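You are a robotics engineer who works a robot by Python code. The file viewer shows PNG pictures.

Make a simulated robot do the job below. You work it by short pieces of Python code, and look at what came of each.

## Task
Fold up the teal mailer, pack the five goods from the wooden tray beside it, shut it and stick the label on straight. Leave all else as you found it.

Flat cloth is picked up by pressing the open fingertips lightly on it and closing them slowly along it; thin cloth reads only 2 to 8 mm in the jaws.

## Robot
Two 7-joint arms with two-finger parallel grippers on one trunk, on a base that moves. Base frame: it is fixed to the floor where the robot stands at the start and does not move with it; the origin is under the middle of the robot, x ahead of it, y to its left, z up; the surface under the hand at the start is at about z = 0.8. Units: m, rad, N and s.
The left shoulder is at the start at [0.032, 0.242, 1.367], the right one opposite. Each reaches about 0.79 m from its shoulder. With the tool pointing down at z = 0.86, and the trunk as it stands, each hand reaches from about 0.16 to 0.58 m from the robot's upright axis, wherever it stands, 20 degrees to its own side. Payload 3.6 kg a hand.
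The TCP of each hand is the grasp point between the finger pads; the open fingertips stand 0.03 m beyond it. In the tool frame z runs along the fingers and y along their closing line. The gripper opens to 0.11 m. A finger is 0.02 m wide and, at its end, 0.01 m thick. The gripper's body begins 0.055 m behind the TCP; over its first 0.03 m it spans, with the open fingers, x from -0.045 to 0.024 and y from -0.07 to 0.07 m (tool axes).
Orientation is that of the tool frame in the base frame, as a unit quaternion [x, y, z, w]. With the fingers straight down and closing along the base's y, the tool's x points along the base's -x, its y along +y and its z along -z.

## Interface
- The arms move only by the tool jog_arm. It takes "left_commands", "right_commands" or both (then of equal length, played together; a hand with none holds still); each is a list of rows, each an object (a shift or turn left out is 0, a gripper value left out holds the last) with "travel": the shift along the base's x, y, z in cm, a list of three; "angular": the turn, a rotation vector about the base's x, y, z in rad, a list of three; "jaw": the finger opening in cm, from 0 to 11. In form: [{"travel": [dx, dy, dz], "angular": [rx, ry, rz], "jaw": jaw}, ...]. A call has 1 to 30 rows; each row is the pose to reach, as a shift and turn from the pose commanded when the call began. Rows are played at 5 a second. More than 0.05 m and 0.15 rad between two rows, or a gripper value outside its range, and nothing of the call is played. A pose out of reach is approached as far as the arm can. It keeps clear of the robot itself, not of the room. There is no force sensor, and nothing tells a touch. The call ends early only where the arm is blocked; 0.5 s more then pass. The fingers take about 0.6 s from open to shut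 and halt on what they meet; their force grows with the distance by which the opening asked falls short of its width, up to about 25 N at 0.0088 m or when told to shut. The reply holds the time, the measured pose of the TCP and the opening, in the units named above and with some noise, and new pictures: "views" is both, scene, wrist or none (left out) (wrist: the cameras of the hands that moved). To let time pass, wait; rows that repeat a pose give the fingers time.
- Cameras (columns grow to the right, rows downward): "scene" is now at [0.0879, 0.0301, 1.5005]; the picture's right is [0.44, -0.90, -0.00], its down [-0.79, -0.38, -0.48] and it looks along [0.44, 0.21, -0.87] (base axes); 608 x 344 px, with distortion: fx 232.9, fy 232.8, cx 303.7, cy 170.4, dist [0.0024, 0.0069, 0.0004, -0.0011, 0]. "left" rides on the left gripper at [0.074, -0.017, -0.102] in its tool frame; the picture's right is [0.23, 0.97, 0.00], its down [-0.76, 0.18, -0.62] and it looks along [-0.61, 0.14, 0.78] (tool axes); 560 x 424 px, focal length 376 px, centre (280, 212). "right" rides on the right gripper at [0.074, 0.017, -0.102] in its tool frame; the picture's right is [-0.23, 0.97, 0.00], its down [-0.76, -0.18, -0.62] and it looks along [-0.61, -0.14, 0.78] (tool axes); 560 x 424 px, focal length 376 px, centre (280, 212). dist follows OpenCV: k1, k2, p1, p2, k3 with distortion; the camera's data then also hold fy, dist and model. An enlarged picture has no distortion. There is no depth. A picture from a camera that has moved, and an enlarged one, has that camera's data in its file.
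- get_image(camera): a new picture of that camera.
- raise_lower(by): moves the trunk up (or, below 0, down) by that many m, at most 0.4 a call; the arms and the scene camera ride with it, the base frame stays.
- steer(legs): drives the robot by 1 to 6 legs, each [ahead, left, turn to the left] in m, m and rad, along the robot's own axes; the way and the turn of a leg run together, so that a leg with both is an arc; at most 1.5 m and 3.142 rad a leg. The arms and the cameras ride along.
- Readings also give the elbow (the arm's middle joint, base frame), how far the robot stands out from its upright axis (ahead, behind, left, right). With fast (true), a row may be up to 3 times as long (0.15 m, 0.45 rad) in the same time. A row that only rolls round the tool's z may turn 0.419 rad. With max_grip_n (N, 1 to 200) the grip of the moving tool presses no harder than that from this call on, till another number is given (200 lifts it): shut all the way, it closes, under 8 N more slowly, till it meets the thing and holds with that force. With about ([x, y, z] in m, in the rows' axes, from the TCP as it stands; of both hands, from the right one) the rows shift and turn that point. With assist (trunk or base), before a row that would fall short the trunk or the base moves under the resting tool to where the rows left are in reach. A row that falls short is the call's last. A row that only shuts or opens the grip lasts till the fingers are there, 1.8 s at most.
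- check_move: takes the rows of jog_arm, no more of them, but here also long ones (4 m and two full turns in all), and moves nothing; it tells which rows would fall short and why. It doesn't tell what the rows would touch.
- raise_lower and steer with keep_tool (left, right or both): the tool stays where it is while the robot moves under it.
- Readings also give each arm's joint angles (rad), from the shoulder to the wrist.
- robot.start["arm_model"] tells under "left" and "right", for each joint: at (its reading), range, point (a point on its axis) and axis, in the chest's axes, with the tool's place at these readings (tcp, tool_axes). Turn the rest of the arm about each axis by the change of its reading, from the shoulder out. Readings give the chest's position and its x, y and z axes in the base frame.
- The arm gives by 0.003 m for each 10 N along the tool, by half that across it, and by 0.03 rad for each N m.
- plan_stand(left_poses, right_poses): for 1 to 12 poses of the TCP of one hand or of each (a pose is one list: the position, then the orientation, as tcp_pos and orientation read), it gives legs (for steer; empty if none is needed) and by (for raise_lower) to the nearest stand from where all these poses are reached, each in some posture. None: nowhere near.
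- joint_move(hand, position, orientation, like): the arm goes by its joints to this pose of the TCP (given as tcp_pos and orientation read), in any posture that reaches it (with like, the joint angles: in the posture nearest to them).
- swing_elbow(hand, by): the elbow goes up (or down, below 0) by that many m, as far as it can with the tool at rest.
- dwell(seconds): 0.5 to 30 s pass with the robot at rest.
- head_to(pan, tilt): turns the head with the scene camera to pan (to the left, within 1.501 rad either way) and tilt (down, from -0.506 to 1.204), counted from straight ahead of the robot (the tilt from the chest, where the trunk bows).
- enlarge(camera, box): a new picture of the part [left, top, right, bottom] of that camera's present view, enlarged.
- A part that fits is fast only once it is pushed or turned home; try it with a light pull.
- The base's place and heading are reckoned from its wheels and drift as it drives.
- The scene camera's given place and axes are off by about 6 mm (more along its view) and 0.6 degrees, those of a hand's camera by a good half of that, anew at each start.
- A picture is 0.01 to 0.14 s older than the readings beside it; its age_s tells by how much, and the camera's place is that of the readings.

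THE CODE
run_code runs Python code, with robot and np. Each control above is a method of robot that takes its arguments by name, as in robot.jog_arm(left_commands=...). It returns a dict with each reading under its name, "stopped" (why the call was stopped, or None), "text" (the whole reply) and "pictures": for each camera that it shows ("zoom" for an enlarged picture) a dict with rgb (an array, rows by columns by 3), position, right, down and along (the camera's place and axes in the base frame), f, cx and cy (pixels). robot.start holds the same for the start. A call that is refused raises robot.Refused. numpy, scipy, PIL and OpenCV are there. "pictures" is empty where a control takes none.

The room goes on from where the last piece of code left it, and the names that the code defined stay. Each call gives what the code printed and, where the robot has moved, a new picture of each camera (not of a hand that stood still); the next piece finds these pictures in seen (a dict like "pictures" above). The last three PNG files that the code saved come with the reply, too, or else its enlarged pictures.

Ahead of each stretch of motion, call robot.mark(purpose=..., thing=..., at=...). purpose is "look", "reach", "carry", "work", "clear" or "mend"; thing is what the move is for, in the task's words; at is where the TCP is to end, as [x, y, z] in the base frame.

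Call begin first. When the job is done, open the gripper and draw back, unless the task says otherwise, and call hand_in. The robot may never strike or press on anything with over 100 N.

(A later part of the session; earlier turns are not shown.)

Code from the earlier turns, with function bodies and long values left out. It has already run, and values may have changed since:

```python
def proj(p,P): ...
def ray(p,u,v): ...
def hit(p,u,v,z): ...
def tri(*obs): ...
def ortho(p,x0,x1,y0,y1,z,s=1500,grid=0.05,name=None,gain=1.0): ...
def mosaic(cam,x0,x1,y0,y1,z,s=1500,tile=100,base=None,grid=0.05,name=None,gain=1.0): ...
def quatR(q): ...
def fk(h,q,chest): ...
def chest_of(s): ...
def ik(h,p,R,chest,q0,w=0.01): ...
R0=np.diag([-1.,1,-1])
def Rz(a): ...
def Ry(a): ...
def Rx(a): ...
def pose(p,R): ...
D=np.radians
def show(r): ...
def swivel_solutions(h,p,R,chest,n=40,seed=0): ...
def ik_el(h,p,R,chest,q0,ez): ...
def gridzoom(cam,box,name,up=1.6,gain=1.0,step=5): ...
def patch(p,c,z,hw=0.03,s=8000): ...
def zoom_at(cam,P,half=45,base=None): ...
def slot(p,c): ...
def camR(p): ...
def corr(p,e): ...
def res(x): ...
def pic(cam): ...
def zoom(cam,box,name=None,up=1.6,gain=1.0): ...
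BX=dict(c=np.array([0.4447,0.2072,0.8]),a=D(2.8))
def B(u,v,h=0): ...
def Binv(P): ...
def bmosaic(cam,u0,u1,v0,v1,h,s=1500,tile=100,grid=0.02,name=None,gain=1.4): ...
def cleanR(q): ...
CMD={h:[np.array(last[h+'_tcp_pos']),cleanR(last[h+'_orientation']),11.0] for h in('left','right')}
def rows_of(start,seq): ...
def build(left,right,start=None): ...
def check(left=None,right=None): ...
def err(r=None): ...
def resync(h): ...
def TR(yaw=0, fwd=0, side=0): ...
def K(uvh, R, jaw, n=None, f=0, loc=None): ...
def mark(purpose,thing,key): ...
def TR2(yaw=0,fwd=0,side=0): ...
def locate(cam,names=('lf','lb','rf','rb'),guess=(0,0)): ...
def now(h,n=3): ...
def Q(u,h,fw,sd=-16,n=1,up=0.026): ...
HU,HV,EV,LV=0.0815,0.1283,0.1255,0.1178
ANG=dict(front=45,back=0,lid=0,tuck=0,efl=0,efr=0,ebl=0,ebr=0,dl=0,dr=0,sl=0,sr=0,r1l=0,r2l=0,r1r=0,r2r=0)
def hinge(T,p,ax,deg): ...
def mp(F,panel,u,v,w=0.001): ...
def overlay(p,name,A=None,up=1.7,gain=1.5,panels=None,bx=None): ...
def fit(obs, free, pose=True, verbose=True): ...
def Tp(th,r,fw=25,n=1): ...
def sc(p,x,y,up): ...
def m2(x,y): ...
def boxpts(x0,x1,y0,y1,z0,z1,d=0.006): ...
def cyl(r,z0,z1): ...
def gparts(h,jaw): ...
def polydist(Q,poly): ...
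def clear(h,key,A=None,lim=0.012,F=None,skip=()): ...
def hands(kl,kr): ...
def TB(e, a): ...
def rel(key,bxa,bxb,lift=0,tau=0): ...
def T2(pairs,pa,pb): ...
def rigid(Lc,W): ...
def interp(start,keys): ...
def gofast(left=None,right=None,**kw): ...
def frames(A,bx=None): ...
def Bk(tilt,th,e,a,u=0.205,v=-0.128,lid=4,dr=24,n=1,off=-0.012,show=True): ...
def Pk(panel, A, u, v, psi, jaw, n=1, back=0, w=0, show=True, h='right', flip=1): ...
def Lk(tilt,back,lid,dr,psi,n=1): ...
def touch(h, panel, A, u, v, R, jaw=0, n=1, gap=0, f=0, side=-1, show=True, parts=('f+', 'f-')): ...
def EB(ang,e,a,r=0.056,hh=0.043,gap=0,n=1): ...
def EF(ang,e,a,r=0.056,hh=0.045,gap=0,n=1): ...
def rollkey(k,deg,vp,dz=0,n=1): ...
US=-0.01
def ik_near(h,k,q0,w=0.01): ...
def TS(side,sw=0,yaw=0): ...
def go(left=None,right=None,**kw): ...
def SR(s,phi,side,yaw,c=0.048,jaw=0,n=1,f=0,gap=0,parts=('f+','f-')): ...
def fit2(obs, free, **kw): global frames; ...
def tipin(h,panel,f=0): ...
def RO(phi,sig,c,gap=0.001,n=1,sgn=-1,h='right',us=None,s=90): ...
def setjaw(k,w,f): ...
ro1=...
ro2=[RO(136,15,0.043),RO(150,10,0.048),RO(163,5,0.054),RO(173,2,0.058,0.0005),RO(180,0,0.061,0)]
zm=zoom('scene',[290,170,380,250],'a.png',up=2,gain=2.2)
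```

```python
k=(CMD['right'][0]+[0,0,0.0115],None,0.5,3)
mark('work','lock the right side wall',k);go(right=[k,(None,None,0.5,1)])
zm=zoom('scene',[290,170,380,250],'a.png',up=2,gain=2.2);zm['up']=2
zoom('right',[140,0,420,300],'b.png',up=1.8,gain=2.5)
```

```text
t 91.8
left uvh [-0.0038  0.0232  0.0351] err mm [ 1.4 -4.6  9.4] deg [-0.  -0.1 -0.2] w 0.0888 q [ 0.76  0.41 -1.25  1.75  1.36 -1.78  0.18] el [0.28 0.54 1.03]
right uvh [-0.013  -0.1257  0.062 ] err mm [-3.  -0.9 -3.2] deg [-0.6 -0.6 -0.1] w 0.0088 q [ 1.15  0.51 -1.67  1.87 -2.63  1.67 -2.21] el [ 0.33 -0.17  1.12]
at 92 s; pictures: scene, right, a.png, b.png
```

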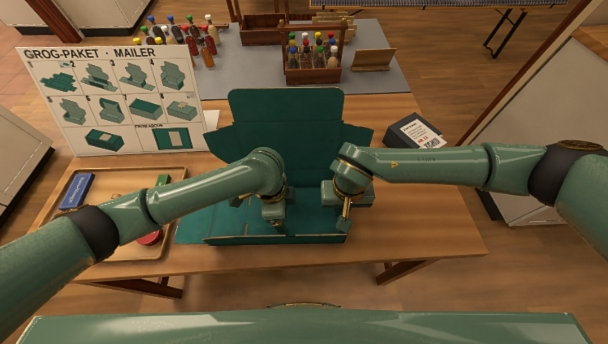

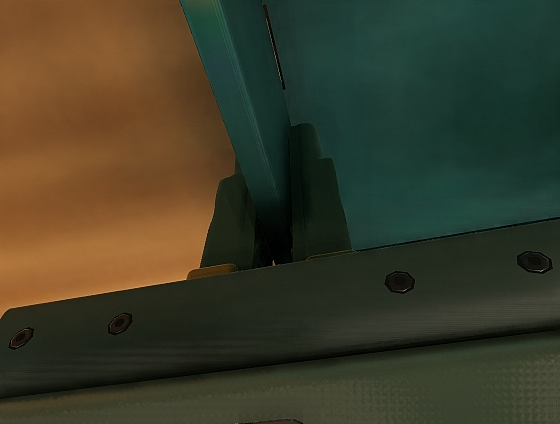

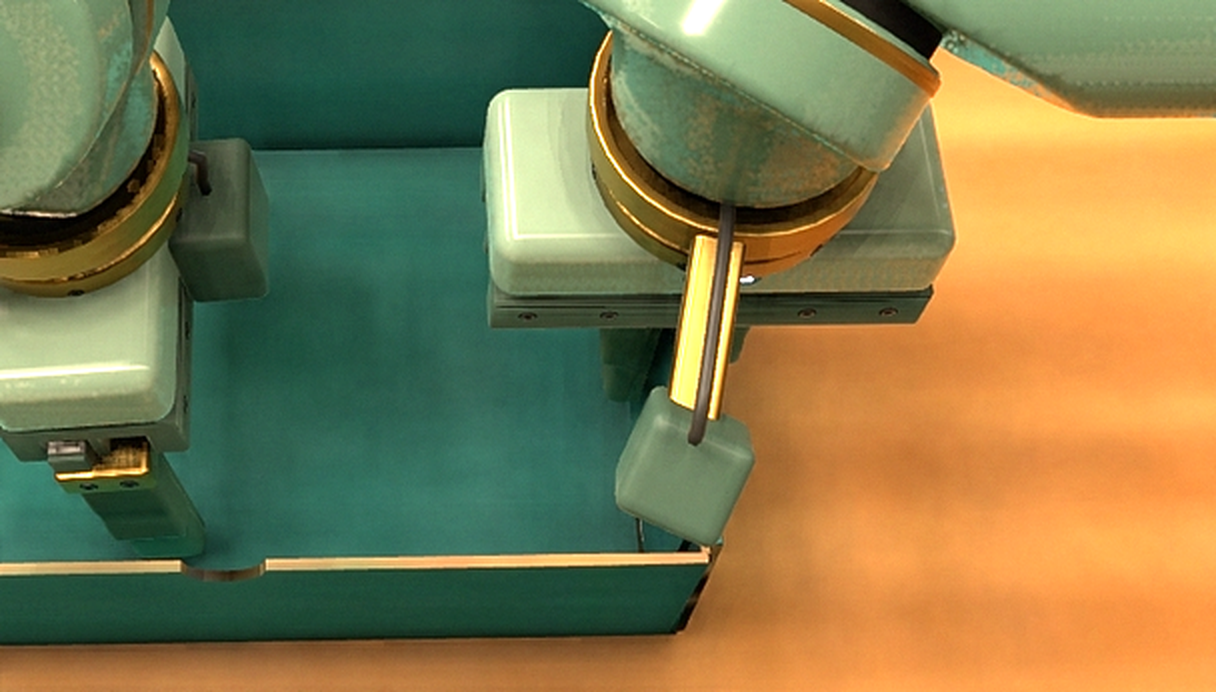

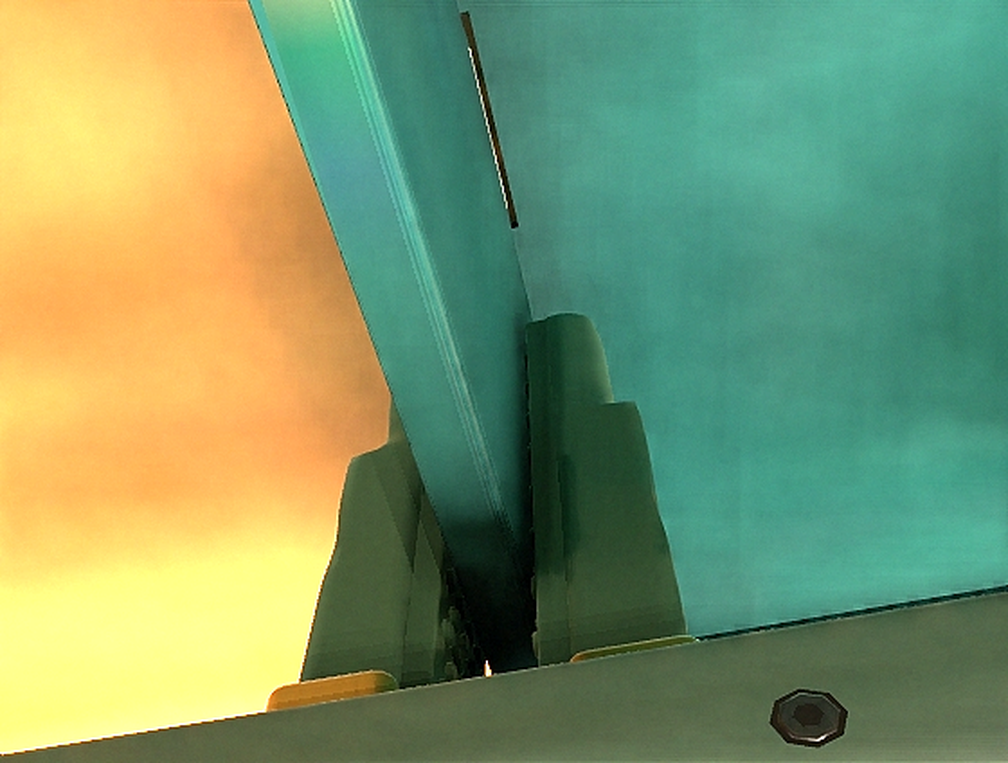

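```python
k=(CMD['right'][0]+[-0.001,0,-0.006],None,0.5,2)
mark('work','lock the right side wall',k);go(right=[k])
zoom('right',[225,0,325,110],'a.png',up=1.8,gain=2.8)
za=zoom('scene',[170,60,470,280],'b.png',up=2,gain=1.6);za['up']=2
```

```text
t 92.5
left uvh [-0.0042  0.025   0.0331] err mm [ 1.  -2.8  7.4] deg [ 0.2  0.  -0.3] w 0.0888 q [ 0.76  0.41 -1.25  1.75  1.36 -1.77  0.17] el [0.28 0.54 1.03]
right uvh [-0.0128 -0.1261  0.0604] err mm [-1.8 -1.3  1.2] deg [-0.1 -0.7 -0.1] w 0.0088 q [ 1.14  0.51 -1.67  1.87 -2.63  1.66 -2.21] el [ 0.33 -0.17  1.12]
at 93 s; pictures: scene, a.png, b.png
```

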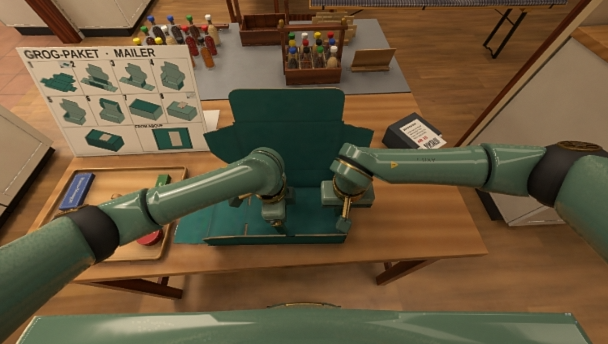

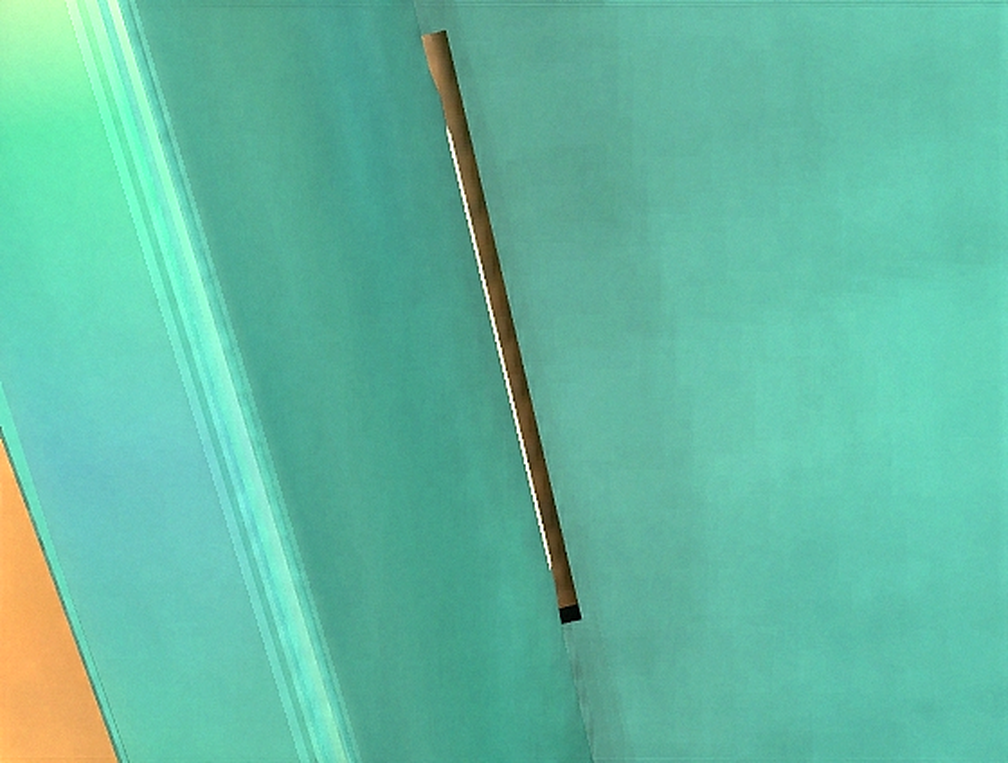

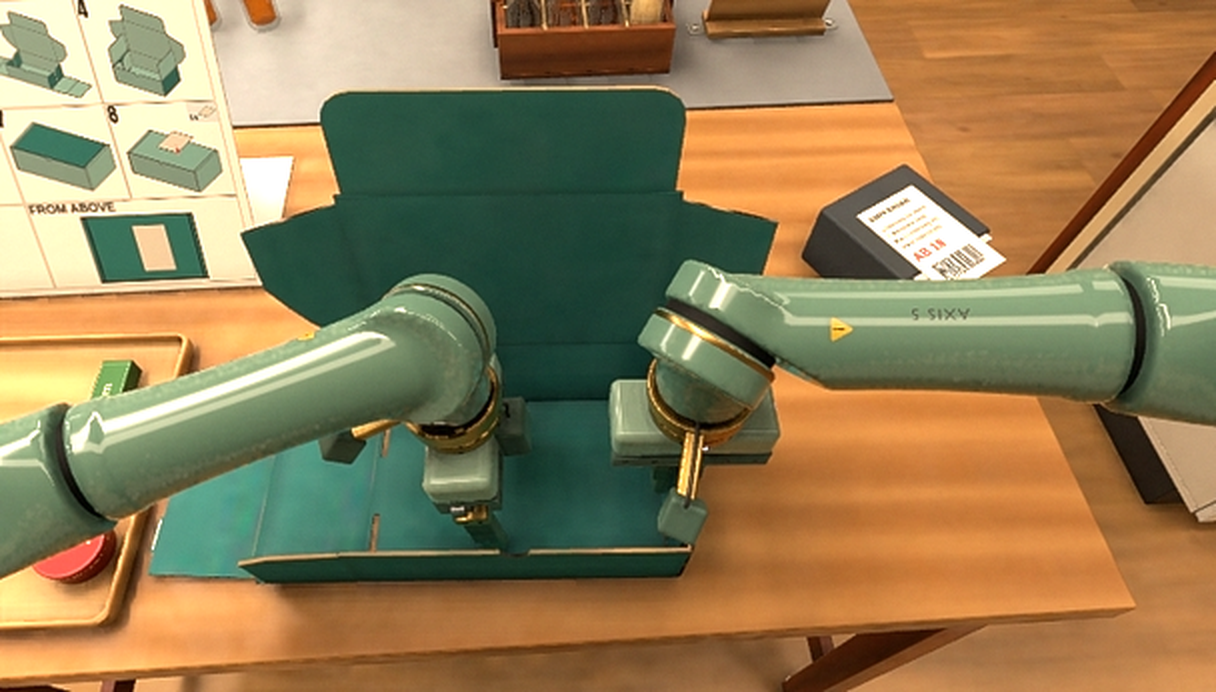

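```python
ANG.update(sr=90,r1r=90,r2r=90,back=84,front=87)
fit([(za,149,574,'r2l',-0.076,0.3),(za,375,550,'base',-0.06,0.1219),(za,377,514,'base',-0.0268,0.1219),(za,238,563,'efl',-0.1465,0.2027),(za,688,546,'front',-0.1647,-EV),(za,529,550,'front',-0.1647,-0.011),(za,241,234,'dl',0.2905,0.191),(za,262,286,'dl',0.234,0.191),(za,332,196,'lid',0.323,LV),(za,683,192,'lid',0.323,-LV),(za,778,225,'dr',0.2905,-0.191),(za,560,344,'lid',0.164,-0.02)][:-1],['back','lid','front','dl','dr'])
TRAY=[(0.28,0.548),(0.565,0.553),(0.555,0.89),(0.27,0.885)]
def env(h,key):
    W=np.vstack(list(gparts(h,key[2]).values()))@key[1].T+key[0]
    d=np.hypot(polydist(W[:,:2],TRAY),np.maximum(0,W[:,2]-0.835)).min()
    d2=np.hypot(polydist(W[:,:2],[(0.61,0.495),(0.81,0.495),(0.80,0.92),(0.59,0.92)]),0).min()
    return round(d*1000),round(d2*1000)
def TL(e,a,yaw):return Rz(BX['a'])@Rz(D(a))@Rx(D(-(90-e)))@Rz(D(yaw))@R0
def EBL(ang,e,a,yaw,r=0.056,hh=0.043,gap=0,n=1):
    k=touch('left','ebl',dict(ebl=ang),0.0815+hh,EV+r,TL(e,a,yaw),gap=gap,n=n);print('    env',env('left',k),hands(k,CMD['right']));return k
for yaw,es in((-90,(42,42,44,48,54,58,60,60)),(0,(35,35,37,42,48,52,54,54))):
    print('yaw',yaw);ks=[EBL(ang,e,a,yaw,gap=0.006*(ang==0)) for ang,e,a in zip((0,18,38,58,78,98,120,141),es,(0,0,5,12,20,28,34,38))]
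    check(left=[K((0,0.1,0.14),TL(70,0,yaw/2-45),0)]+ks)
```

```text
c [0.4072 0.2295 0.8   ] a 0.53 {'back': 81.5, 'lid': 3.9, 'front': 85.3, 'dl': -0.1, 'dr': -1.1} res mm [0.7 2.7 1.7 0.2 2.1 1.2 1.  2.1 0.5 0.6 0.2]
yaw -90
{'ebl': 0} [0.114 0.181 0.041] off 0.027 {}
    env (12, 19) 256
{'ebl': 18} [0.086 0.183 0.045] off 0.016 {}
    env (16, 48) 248
{'ebl': 38} [0.065 0.178 0.048] off 0.014 {}
    env (24, 78) 237
{'ebl': 58} [0.048 0.167 0.05 ] off 0.014 {}
    env (38, 104) 222
{'ebl': 78} [0.036 0.15  0.052] off 0.013 {}
    env (62, 128) 203
{'ebl': 98} [0.031 0.13  0.053] off 0.012 {}
    env (89, 146) 173
{'ebl': 120} [0.035 0.106 0.052] off 0.01 {}
    env (117, 159) 139
{'ebl': 141} [0.045 0.089 0.051] off 0.011 {'body:dl': 10}
    env (135, 164) 117
18 rows; every row is in reach
yaw 0
{'ebl': 0} [0.109 0.181 0.041] off 0.021 {}
    env (16, 40) 255
{'ebl': 18} [0.083 0.183 0.045] off 0.013 {}
    env (18, 65) 248
{'ebl': 38} [0.064 0.178 0.048] off 0.013 {}
    env (26, 100) 238
{'ebl': 58} [0.048 0.166 0.05 ] off 0.013 {}
    env (43, 129) 222
{'ebl': 78} [0.036 0.149 0.052] off 0.013 {}
    env (68, 153) 201
{'ebl': 98} [0.031 0.129 0.053] off 0.012 {}
    env (93, 172) 170
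{'ebl': 120} [0.035 0.105 0.052] off 0.009 {}
    env (119, 184) 141
{'ebl': 141} [0.045 0.088 0.051] off 0.01 {}
    env (136, 189) 117
24 rows; every row is in reach
at 93 s; pictures: scene
```

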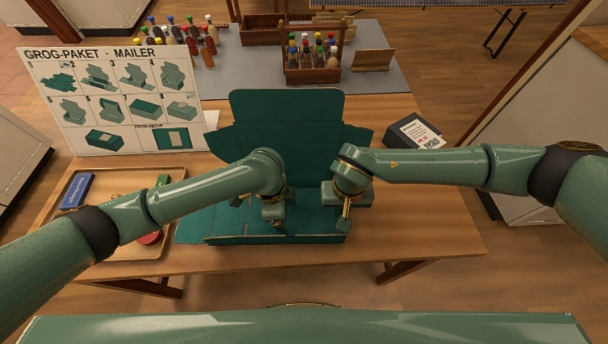

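```python
ANG.update(back=83,lid=2)
BXa=dict(BX);BXb=dict(c=BX['c']+[-0.002,-0.075,0],a=0.0)
kR0=(CMD['right'][0].copy(),CMD['right'][1].copy(),0.3)
kR1=rel(kR0,BXa,BXb,0.003,0);kR2=rel(kR0,BXa,BXb,-0.003,0)
kl0=[(CMD['left'][0]+[0,0,0.045],None,6,1),(CMD['left'][0]+[0,0.005,0.095],None,1,1)]
BX.update(BXb)
kl1=[K((0.03,0.19,0.105),TL(58,0,-45),0),K((0.095,0.232,0.075),TL(38,0,0),0)]
print([env('left',k) for k in interp(CMD['left'],kl0+kl1)][-5:],[clear('left',k) for k in interp(CMD['left'],kl0+kl1)][-6:])
mark('carry','mailer away from the tray',kR2)
gofast(left=kl0+kl1,right=[(None,None,0.3,2),(kR0[0]+[0,0,0.003],None,0.3,1),kR1+(4,),kR2+(1,)])
za=zoom('scene',[200,80,430,280],'a.png',up=2,gain=1.6);za['up']=2;overlay(za,'b.png',up=2)
```

```text
[(106, 85), (95, 75), (83, 66), (73, 59), (63, 53)] [{}, {}, {}, {}, {}, {}]
t 95.0
left uvh [0.0966 0.2566 0.0922] err mm [ 1.6  1.  -1.3] deg [-0.3  0.1  0.1] w 0.0002 q [ 0.64  0.76 -0.76  1.37  2.24 -1.4   0.51] el [0.23 0.64 1.07]
right uvh [-0.0152 -0.1268  0.0599] err mm [-2.4 -1.2  3.7] deg [-0.2 -0.3 -0.1] w 0.0086 q [ 1.14  0.74 -1.68  1.97 -2.58  1.57 -2.28] el [ 0.3  -0.23  1.13]
at 95 s; pictures: scene, right, left, a.png, b.png
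```

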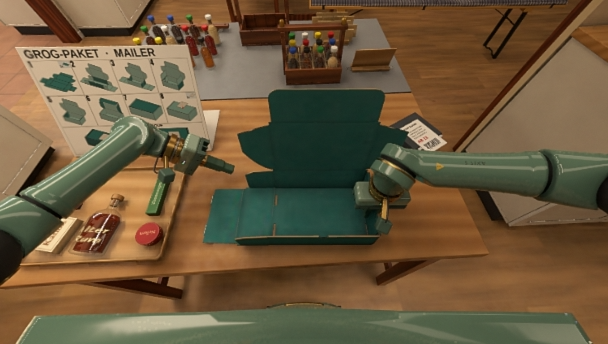

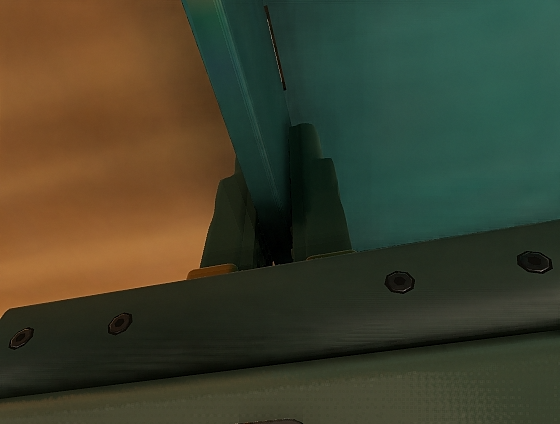

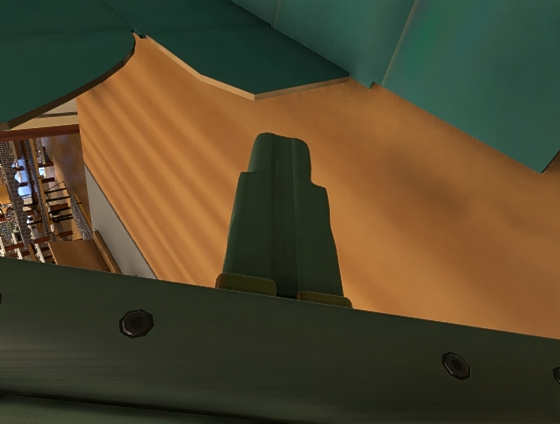

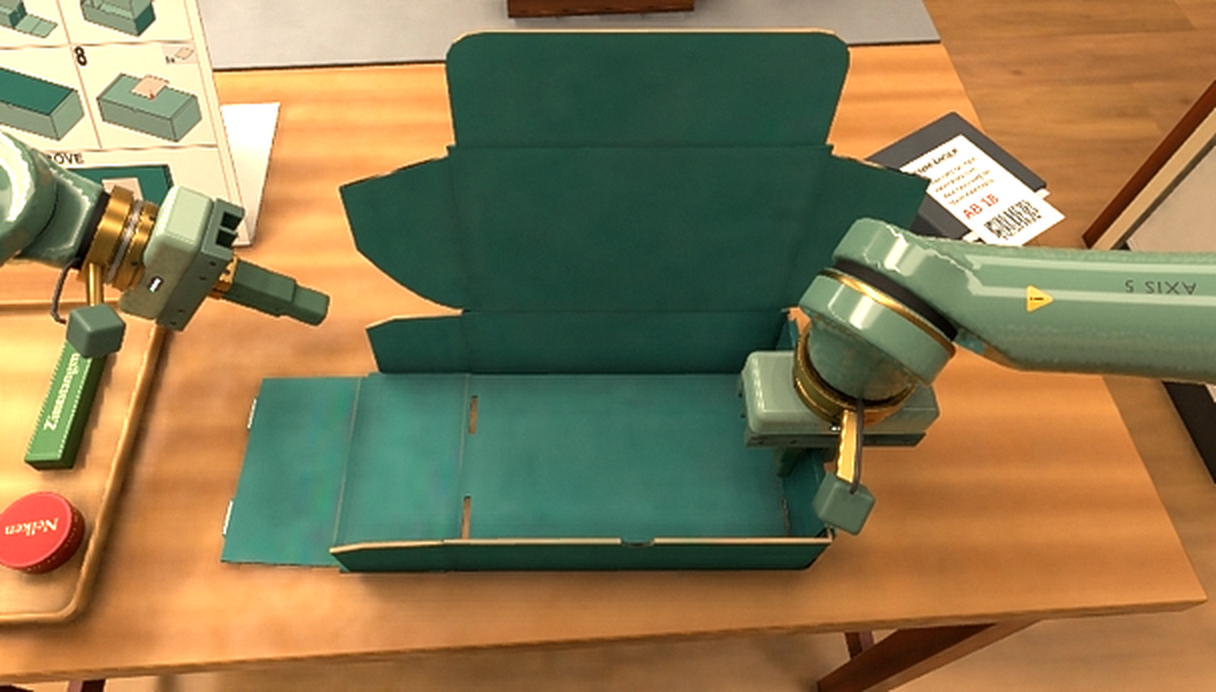

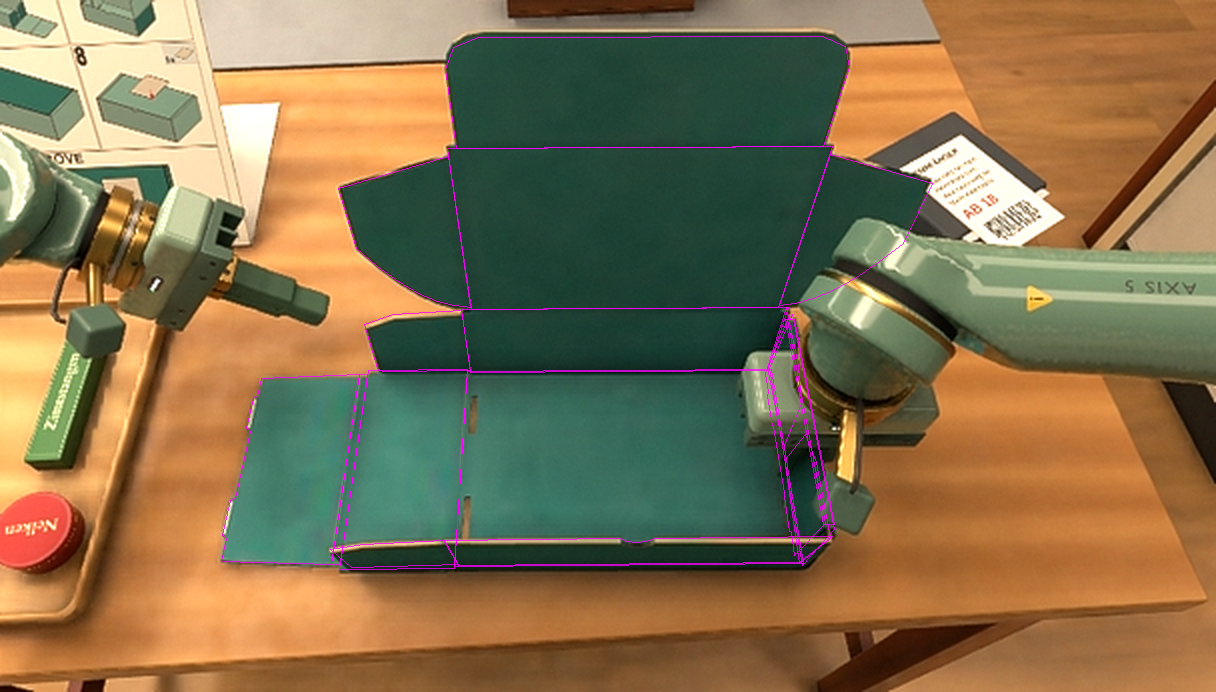

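```python
pl=pic('left')
fit([(za,221,561,'r2l',-0.076,0.3),(za,262,379,'r2l',0.076,0.3),(za,474,395,'base',0.06,0.1219),(za,467,496,'base',-0.0268,0.1219),(za,329,550,'efl',-0.1465,0.2027),(za,828,538,'front',-0.1647,-EV),(za,654,539,'front',-0.1647,-0.011),(za,339,188,'dl',0.2905,0.191),(za,448,147,'lid',0.323,LV),(za,832,146,'lid',0.323,-LV),(za,366,330,'ebl',0.1465,0.2027),(pl,254,95,'ebl',0.1465,0.2027),(pl,200,76,'ebl',0.1587,0.178),(pl,543,170,'r2l',0.076,0.3)],['back','lid','front','dl','ebl'])
def EBL(ang,e,a,r=0.056,hh=0.043,gap=0,n=1):return touch('left','ebl',dict(ebl=ang),0.0815+hh,EV+r,TL(e,a,0),gap=gap,n=n,show=False)
el=[EBL(0,35,0,gap=0.007,n=2)]+[EBL(ang,e,a) for ang,e,a in zip((18,38,58,78,98,118,130,139),(35,37,42,48,52,54,54,54),(0,5,12,20,28,34,37,38))]
el=[K((0.108,0.222,0.05),TL(35,0,0),0)]+el
mark('work','fold in the left back ear',el[-1]);go(left=el,right=[(CMD['right'][0]+[-0.002,-0.001,-0.002],None,0,1)])
zm=zoom('scene',[230,140,370,260],'a.png',up=2,gain=1.8);zm['up']=2;pl=pic('left')
```

```text
c [0.4031 0.1547 0.8   ] a -0.36 {'back': 82.6, 'lid': 1.4, 'front': 86.5, 'dl': 1.3, 'ebl': 2.6} res mm [0.7 0.2 0.4 0.4 0.6 2.3 0.4 0.2 0.5 0.7 1.7 0.7 0.1 2.4]
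t 98.1
left uvh [0.0327 0.1035 0.0743] err mm [ 0.6 -0.1 -0.1] deg [0.2 0.4 0.3] w 0.0002 q [ 0.43  0.52 -0.9   1.97  0.92 -1.33  2.03] el [0.2  0.57 1.  ]
right uvh [-0.0128 -0.1274  0.0597] err mm [-0.9 -0.5  5.5] deg [-0.1 -0.5 -0.1] w 0.0089 q [ 1.14  0.74 -1.68  1.97 -2.59  1.57 -2.28] el [ 0.3  -0.23  1.13]
at 98 s; pictures: scene, left, a.png
```

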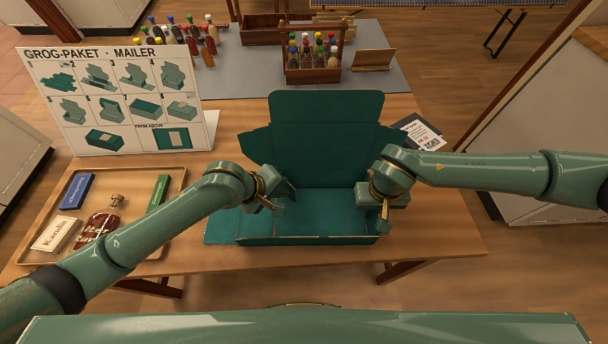

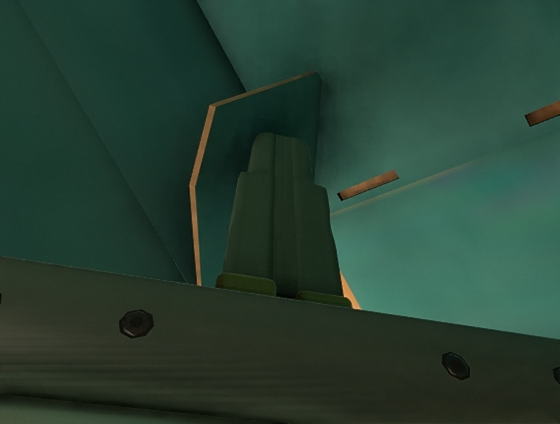

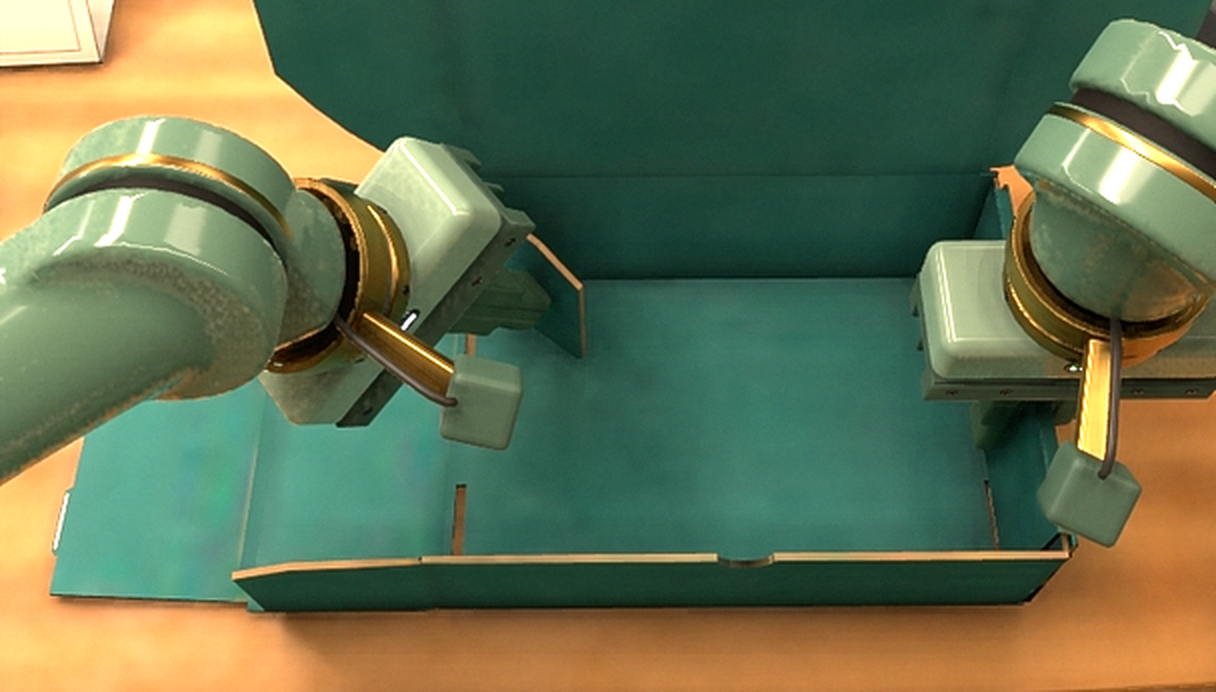

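```python
ANG.update(ebl=135)
fit([(zm,49,594,'r2l',-0.076,0.3),(zm,461,484,'base',-0.0268,0.1219),(zm,233,575,'efl',-0.1465,0.2027),(zm,1064,550,'front',-0.1647,-EV),(zm,774,553,'front',-0.1647,-0.011),(zm,274,73,'dl',0.234,0.191),(zm,584,286,'ebl',0.1465,0.2027),(zm,585,355,'ebl',0.088,0.2027),(pl,209,104,'ebl',0.1465,0.2027),(pl,190,186,'ebl',0.1587,0.178),(pl,339,196,'base',0.06,0.1219),(pl,398,175,'base',0.0268,0.1219),(zm,991,170,'lid',0.165,-LV)],['back','lid','front','ebl'])
ebl_now=ANG['ebl'];ANG.update(ebl=92)
def EFL(ang,e,a,r=0.056,hh=0.045,gap=0,n=1):return touch('left','efl',dict(efl=ang),-0.0815-hh,EV+r,TL(e,a,0),gap=gap,n=n)
ef=[EFL(0,55,8,gap=0.006),EFL(22,55,6),EFL(45,56,4),EFL(68,57,0),EFL(90,58,-3),EFL(110,59,-7),EFL(126,60,-10),EFL(138,60,-12)]
pre=[K((0.025,0.125,0.053),TL(54,32,0),0,2),K((-0.01,0.19,0.055),TL(54,22,0),0),K((-0.06,0.228,0.05),TL(55,12,0),0),K((-0.108,0.222,0.046),TL(55,8,0),0),ef[0]]
print([clear('left',k) for k in interp(CMD['left'],pre)][2:],[env('left',k) for k in pre]);check(left=pre+ef[1:])
```

```text
c [0.4016 0.1539 0.8   ] a -0.21 {'back': 83.8, 'lid': -0.8, 'front': 87.1, 'ebl': 140.3} res mm [0.4 0.5 1.2 2.5 0.5 1.3 0.9 0.4 0.8 0.2 0.7 0.8 4. ]
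{'efl': 0} [-0.102  0.181  0.046] off 0.018 {}
{'efl': 22} [-0.076  0.182  0.047] off 0.014 {}
{'efl': 45} [-0.054  0.175  0.048] off 0.014 {}
{'efl': 68} [-0.037  0.158  0.049] off 0.013 {}
{'efl': 90} [-0.028  0.135  0.05 ] off 0.01 {}
{'efl': 110} [-0.027  0.117  0.05 ] off 0.011 {}
{'efl': 126} [-0.031  0.103  0.049] off 0.013 {}
{'efl': 138} [-0.036  0.093  0.049] off 0.014 {}
[{}, {}, {}, {}, {}, {}, {'f+:efl': 6, 'f-:efl': 5}] [(166, 219), (107, 213), (73, 239), (75, 279), (109, 277)]
16 rows; every row is in reach
at 98 s; pictures: scene
```

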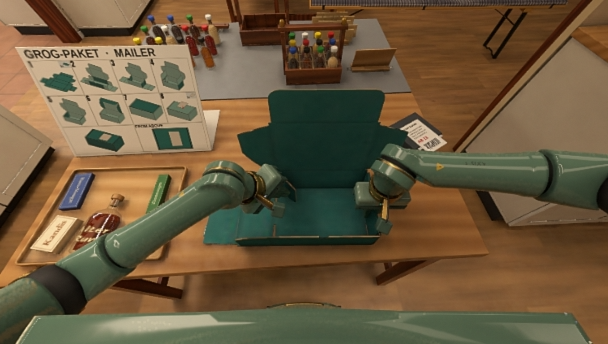

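```python
ef[-1]=EFL(140,60,-12)
mark('reach','left front ear',ef[0]);go(left=pre,quiet=True)
mark('work','fold in the left front ear',ef[-1]);go(left=ef[1:])
zm=zoom('scene',[230,140,370,260],'a.png',up=2,gain=1.8);zm['up']=2;pl=pic('left')
```

```text
{'efl': 140} [-0.037  0.091  0.049] off 0.014 {}
t 102.1
left uvh [-0.0352  0.1066  0.0733] err mm [-1.   0.7 -1.7] deg [0.2 0.1 0.3] w 0.0002 q [ 0.66  0.62 -1.12  1.94  1.53 -1.45  1.27] el [0.24 0.6  1.05]
right uvh [-0.0123 -0.1251  0.059 ] err mm [-1.5  1.   4.8] deg [-0.  -0.3 -0.3] w 0.0089 q [ 1.14  0.74 -1.68  1.97 -2.58  1.57 -2.27] el [ 0.3  -0.23  1.13]
at 102 s; pictures: scene, left, a.png
```

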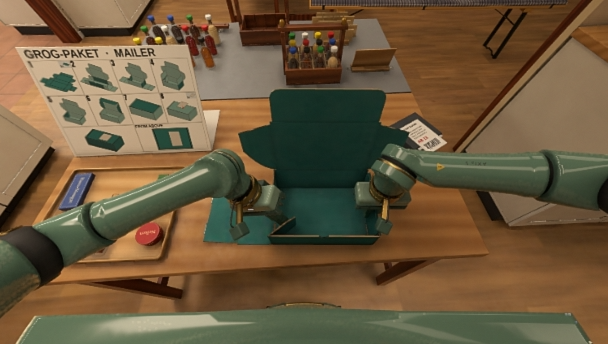

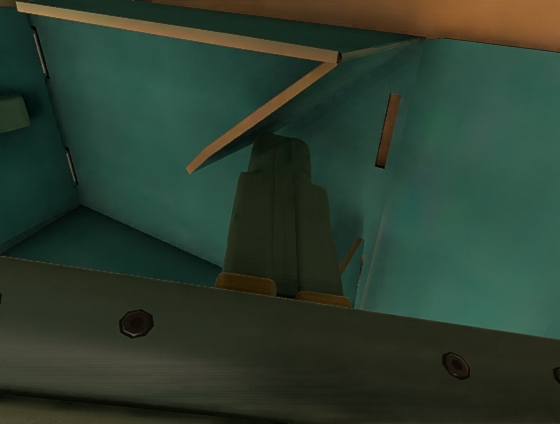

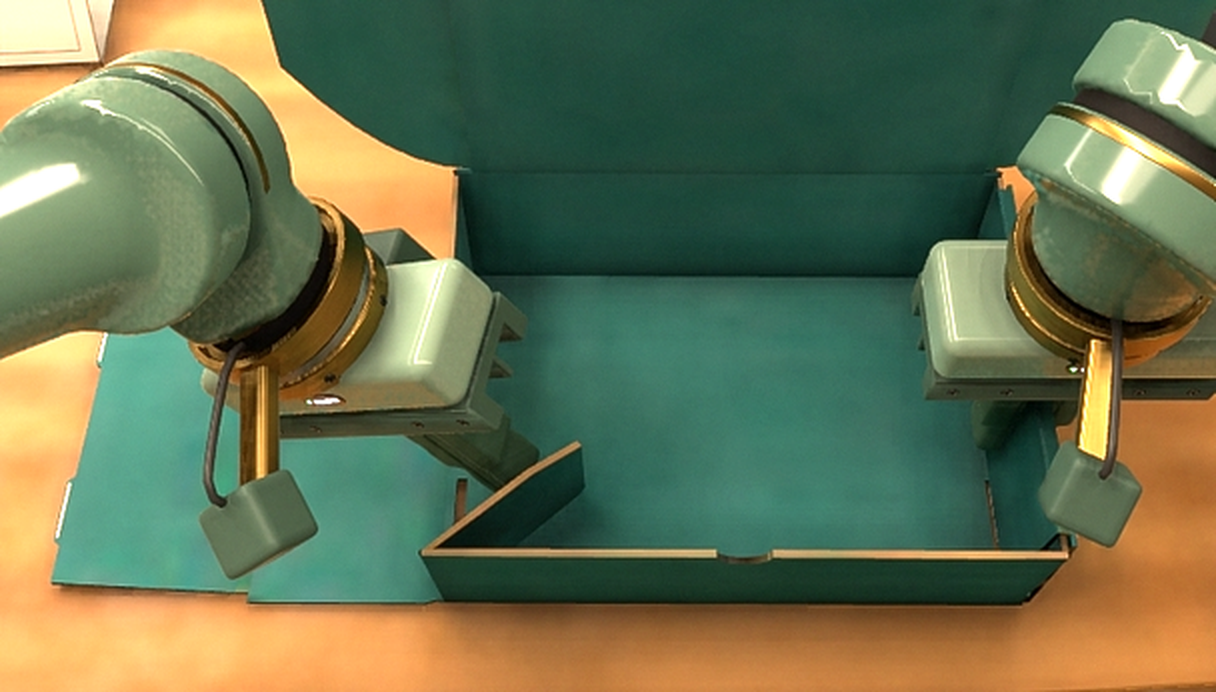

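```python
ANG.update(efl=135)
fit([(zm,51,581,'r2l',-0.076,0.3),(zm,247,601,'sl',-0.083,0.212),(zm,462,479,'base',-0.0268,0.1219),(zm,1064,550,'front',-0.1647,-EV),(zm,773,550,'front',-0.1647,-0.011),(zm,430,549,'front',-0.1647,EV),(zm,581,446,'efl',-0.1465,0.2027),(zm,531,470,'efl',-0.1587,0.178),(pl,192,173,'efl',-0.1465,0.2027),(pl,335,62,'front',-0.1647,EV),(pl,381,166,'base',-0.0268,0.1219),(pl,395,94,'base',-0.06,0.1219)],['front','efl'])
zoom('left',[0,10,160,200],'a.png',gain=2.8)
```

```text
c [0.4031 0.1537 0.8   ] a -0.86 {'front': 87.3, 'efl': 139.5} res mm [1.1 0.4 0.2 1.9 0.4 3.5 1.6 0.5 1.7 0.5 0.8 0.1]
at 102 s; pictures: a.png
```

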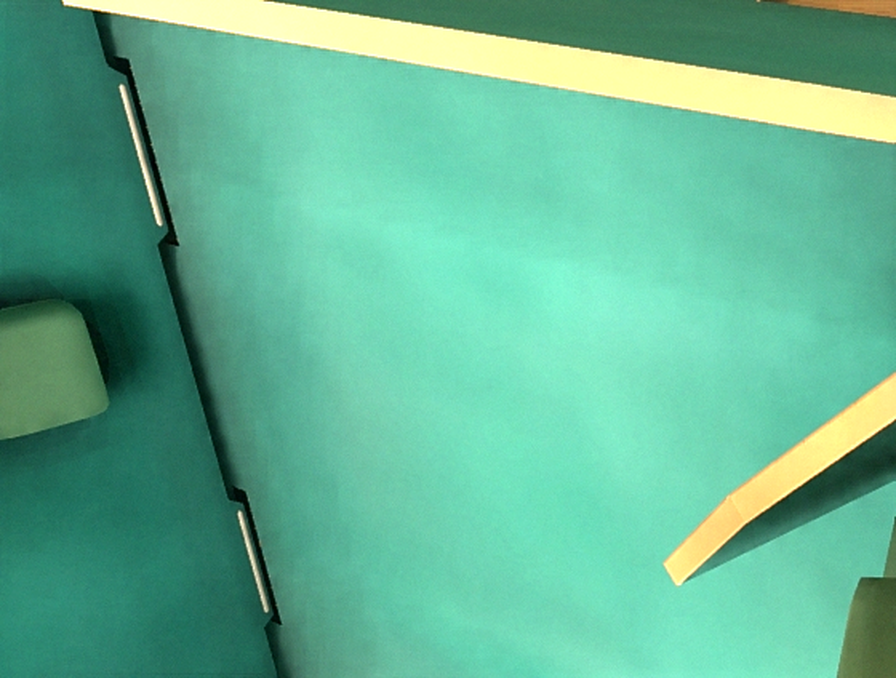

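```python
ANG.update(efl=93)
kR0=(CMD['right'][0].copy()+[0,0,0.005],CMD['right'][1].copy(),0)
BXa=dict(BX);BXb=dict(c=BX['c']+[0,-0.012,0],a=0.0)
kRf=rel(kR0,BXa,BXb,0,0)
pre0=[K((-0.024,0.15,0.058),TL(58,-6,0),0,2)]
BX.update(BXb)
kRr=rollkey(kRf,8,-HV,0.001,4)
Rs=TR(0,0,-49)
pre=pre0+[K((-0.015,0.235,0.115),TR(0,0,-42),0,2),K((US,0.33,0.092),Rs,0,3)]
ins=[K((US,0.315,0.042),Rs,0,2),K((US,0.274,0.018),Rs,0,3)]
print([env('left',k) for k in interp(CMD['left'],pre+ins)][4:],[clear('left',k,dict(roll=8)) for k in interp(CMD['left'],pre+ins)][4:])
mark('reach','left side flap',pre[-1]);go(left=pre,right=[(None,None,0,3),kRr])
zm=zoom('scene',[200,140,370,260],'a.png',up=2,gain=1.8);zm['up']=2;pl=pic('left')
```

```text
[(116, 167), (90, 163), (72, 160), (60, 156), (35, 157), (10, 157), (2, 158), (2, 158), (6, 159)] [{}, {}, {}, {}, {}, {}, {}, {'f-:r2l': 4}, {'f-:r2l': 1}]
t 104.5
left uvh [-0.0097  0.3544  0.1119] err mm [0.3 1.8 0.2] deg [-0.   0.   0.4] w 0.0002 q [ 0.32  1.2  -0.68  1.75  2.38 -1.22  0.35] el [0.14 0.73 1.14]
right uvh [-0.0128 -0.1327  0.0584] err mm [-2.   1.7 -1.6] deg [-0.2 -0.2 -0.4] w 0.0089 q [ 1.08  0.87 -1.61  1.99 -2.47  1.39 -2.36] el [ 0.27 -0.26  1.14]
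at 104 s; pictures: scene, right, left, a.png
```

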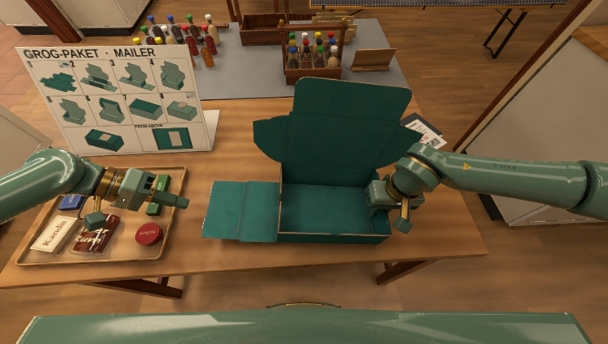

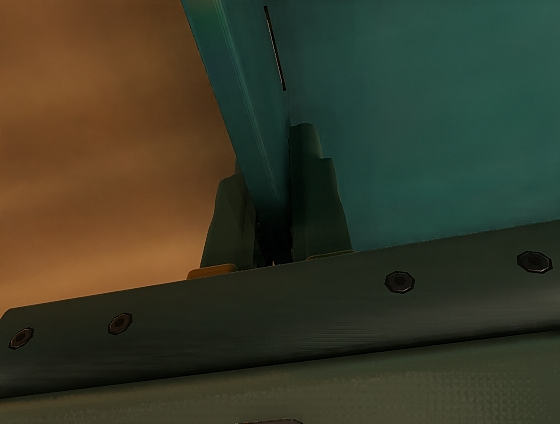

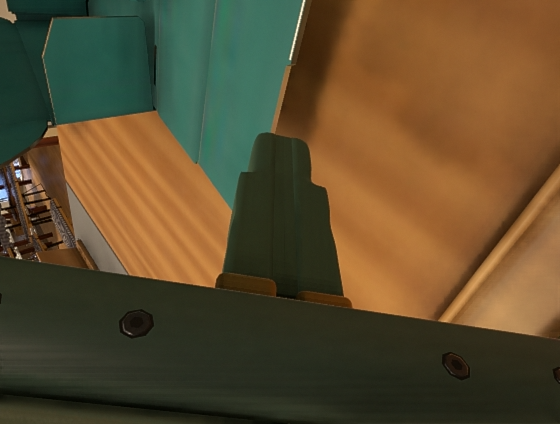

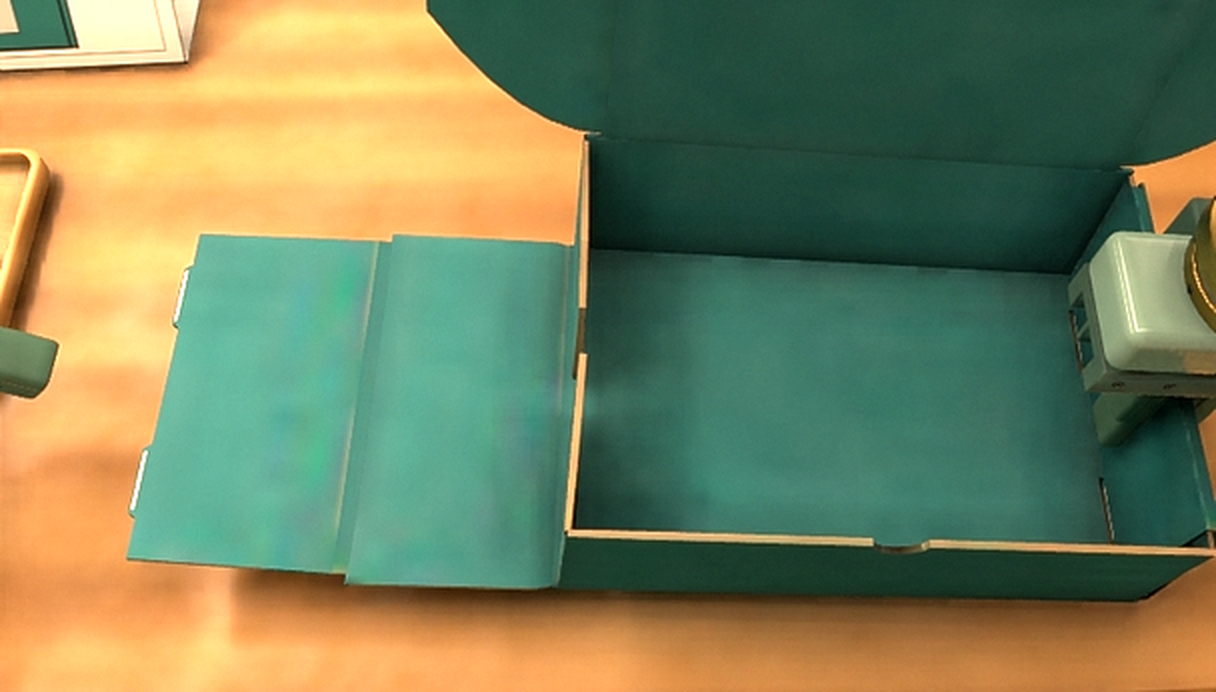

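```python
import inspect
print(BX, ANG)
for h in ['left','right']:
    print(h, CMD[h][0], CMD[h][2])
ps=pic('scene'); pl=pic('left'); pr=pic('right')
from PIL import Image
Image.fromarray(ps['rgb']).resize((1216,688),Image.LANCZOS).save('s.png')
Image.fromarray(pl['rgb']).resize((1120,848),Image.LANCZOS).save('l.png')
Image.fromarray(pr['rgb']).resize((1120,848),Image.LANCZOS).save('r.png')
```

```text
{'c': array([0.40314026, 0.14165767, 0.8       ]), 'a': 0.0} {'front': np.float64(87.25081274454156), 'back': np.float64(83.83734187850152), 'lid': np.float64(-0.7724148032729299), 'tuck': np.float64(0.8962862341253915), 'efl': 93, 'efr': 90, 'ebl': 92, 'ebr': 90, 'dl': np.float64(1.3395819417662644), 'dr': np.float64(-1.135515593361012), 'sl': 0, 'sr': 90, 'r1l': 0, 'r2l': 0, 'r1r': 90, 'r2r': 90, 'tilt': 0, 'roll': np.float64(0.19230734101242278), 'cl': 0, 'cr': np.float64(115.75476674918853)}
left [0.39314026 0.49429896 0.91168177] 0
right [0.3922688  0.00730114 0.85996742] 0
at 104 s; pictures: s.png, l.png, r.png
```

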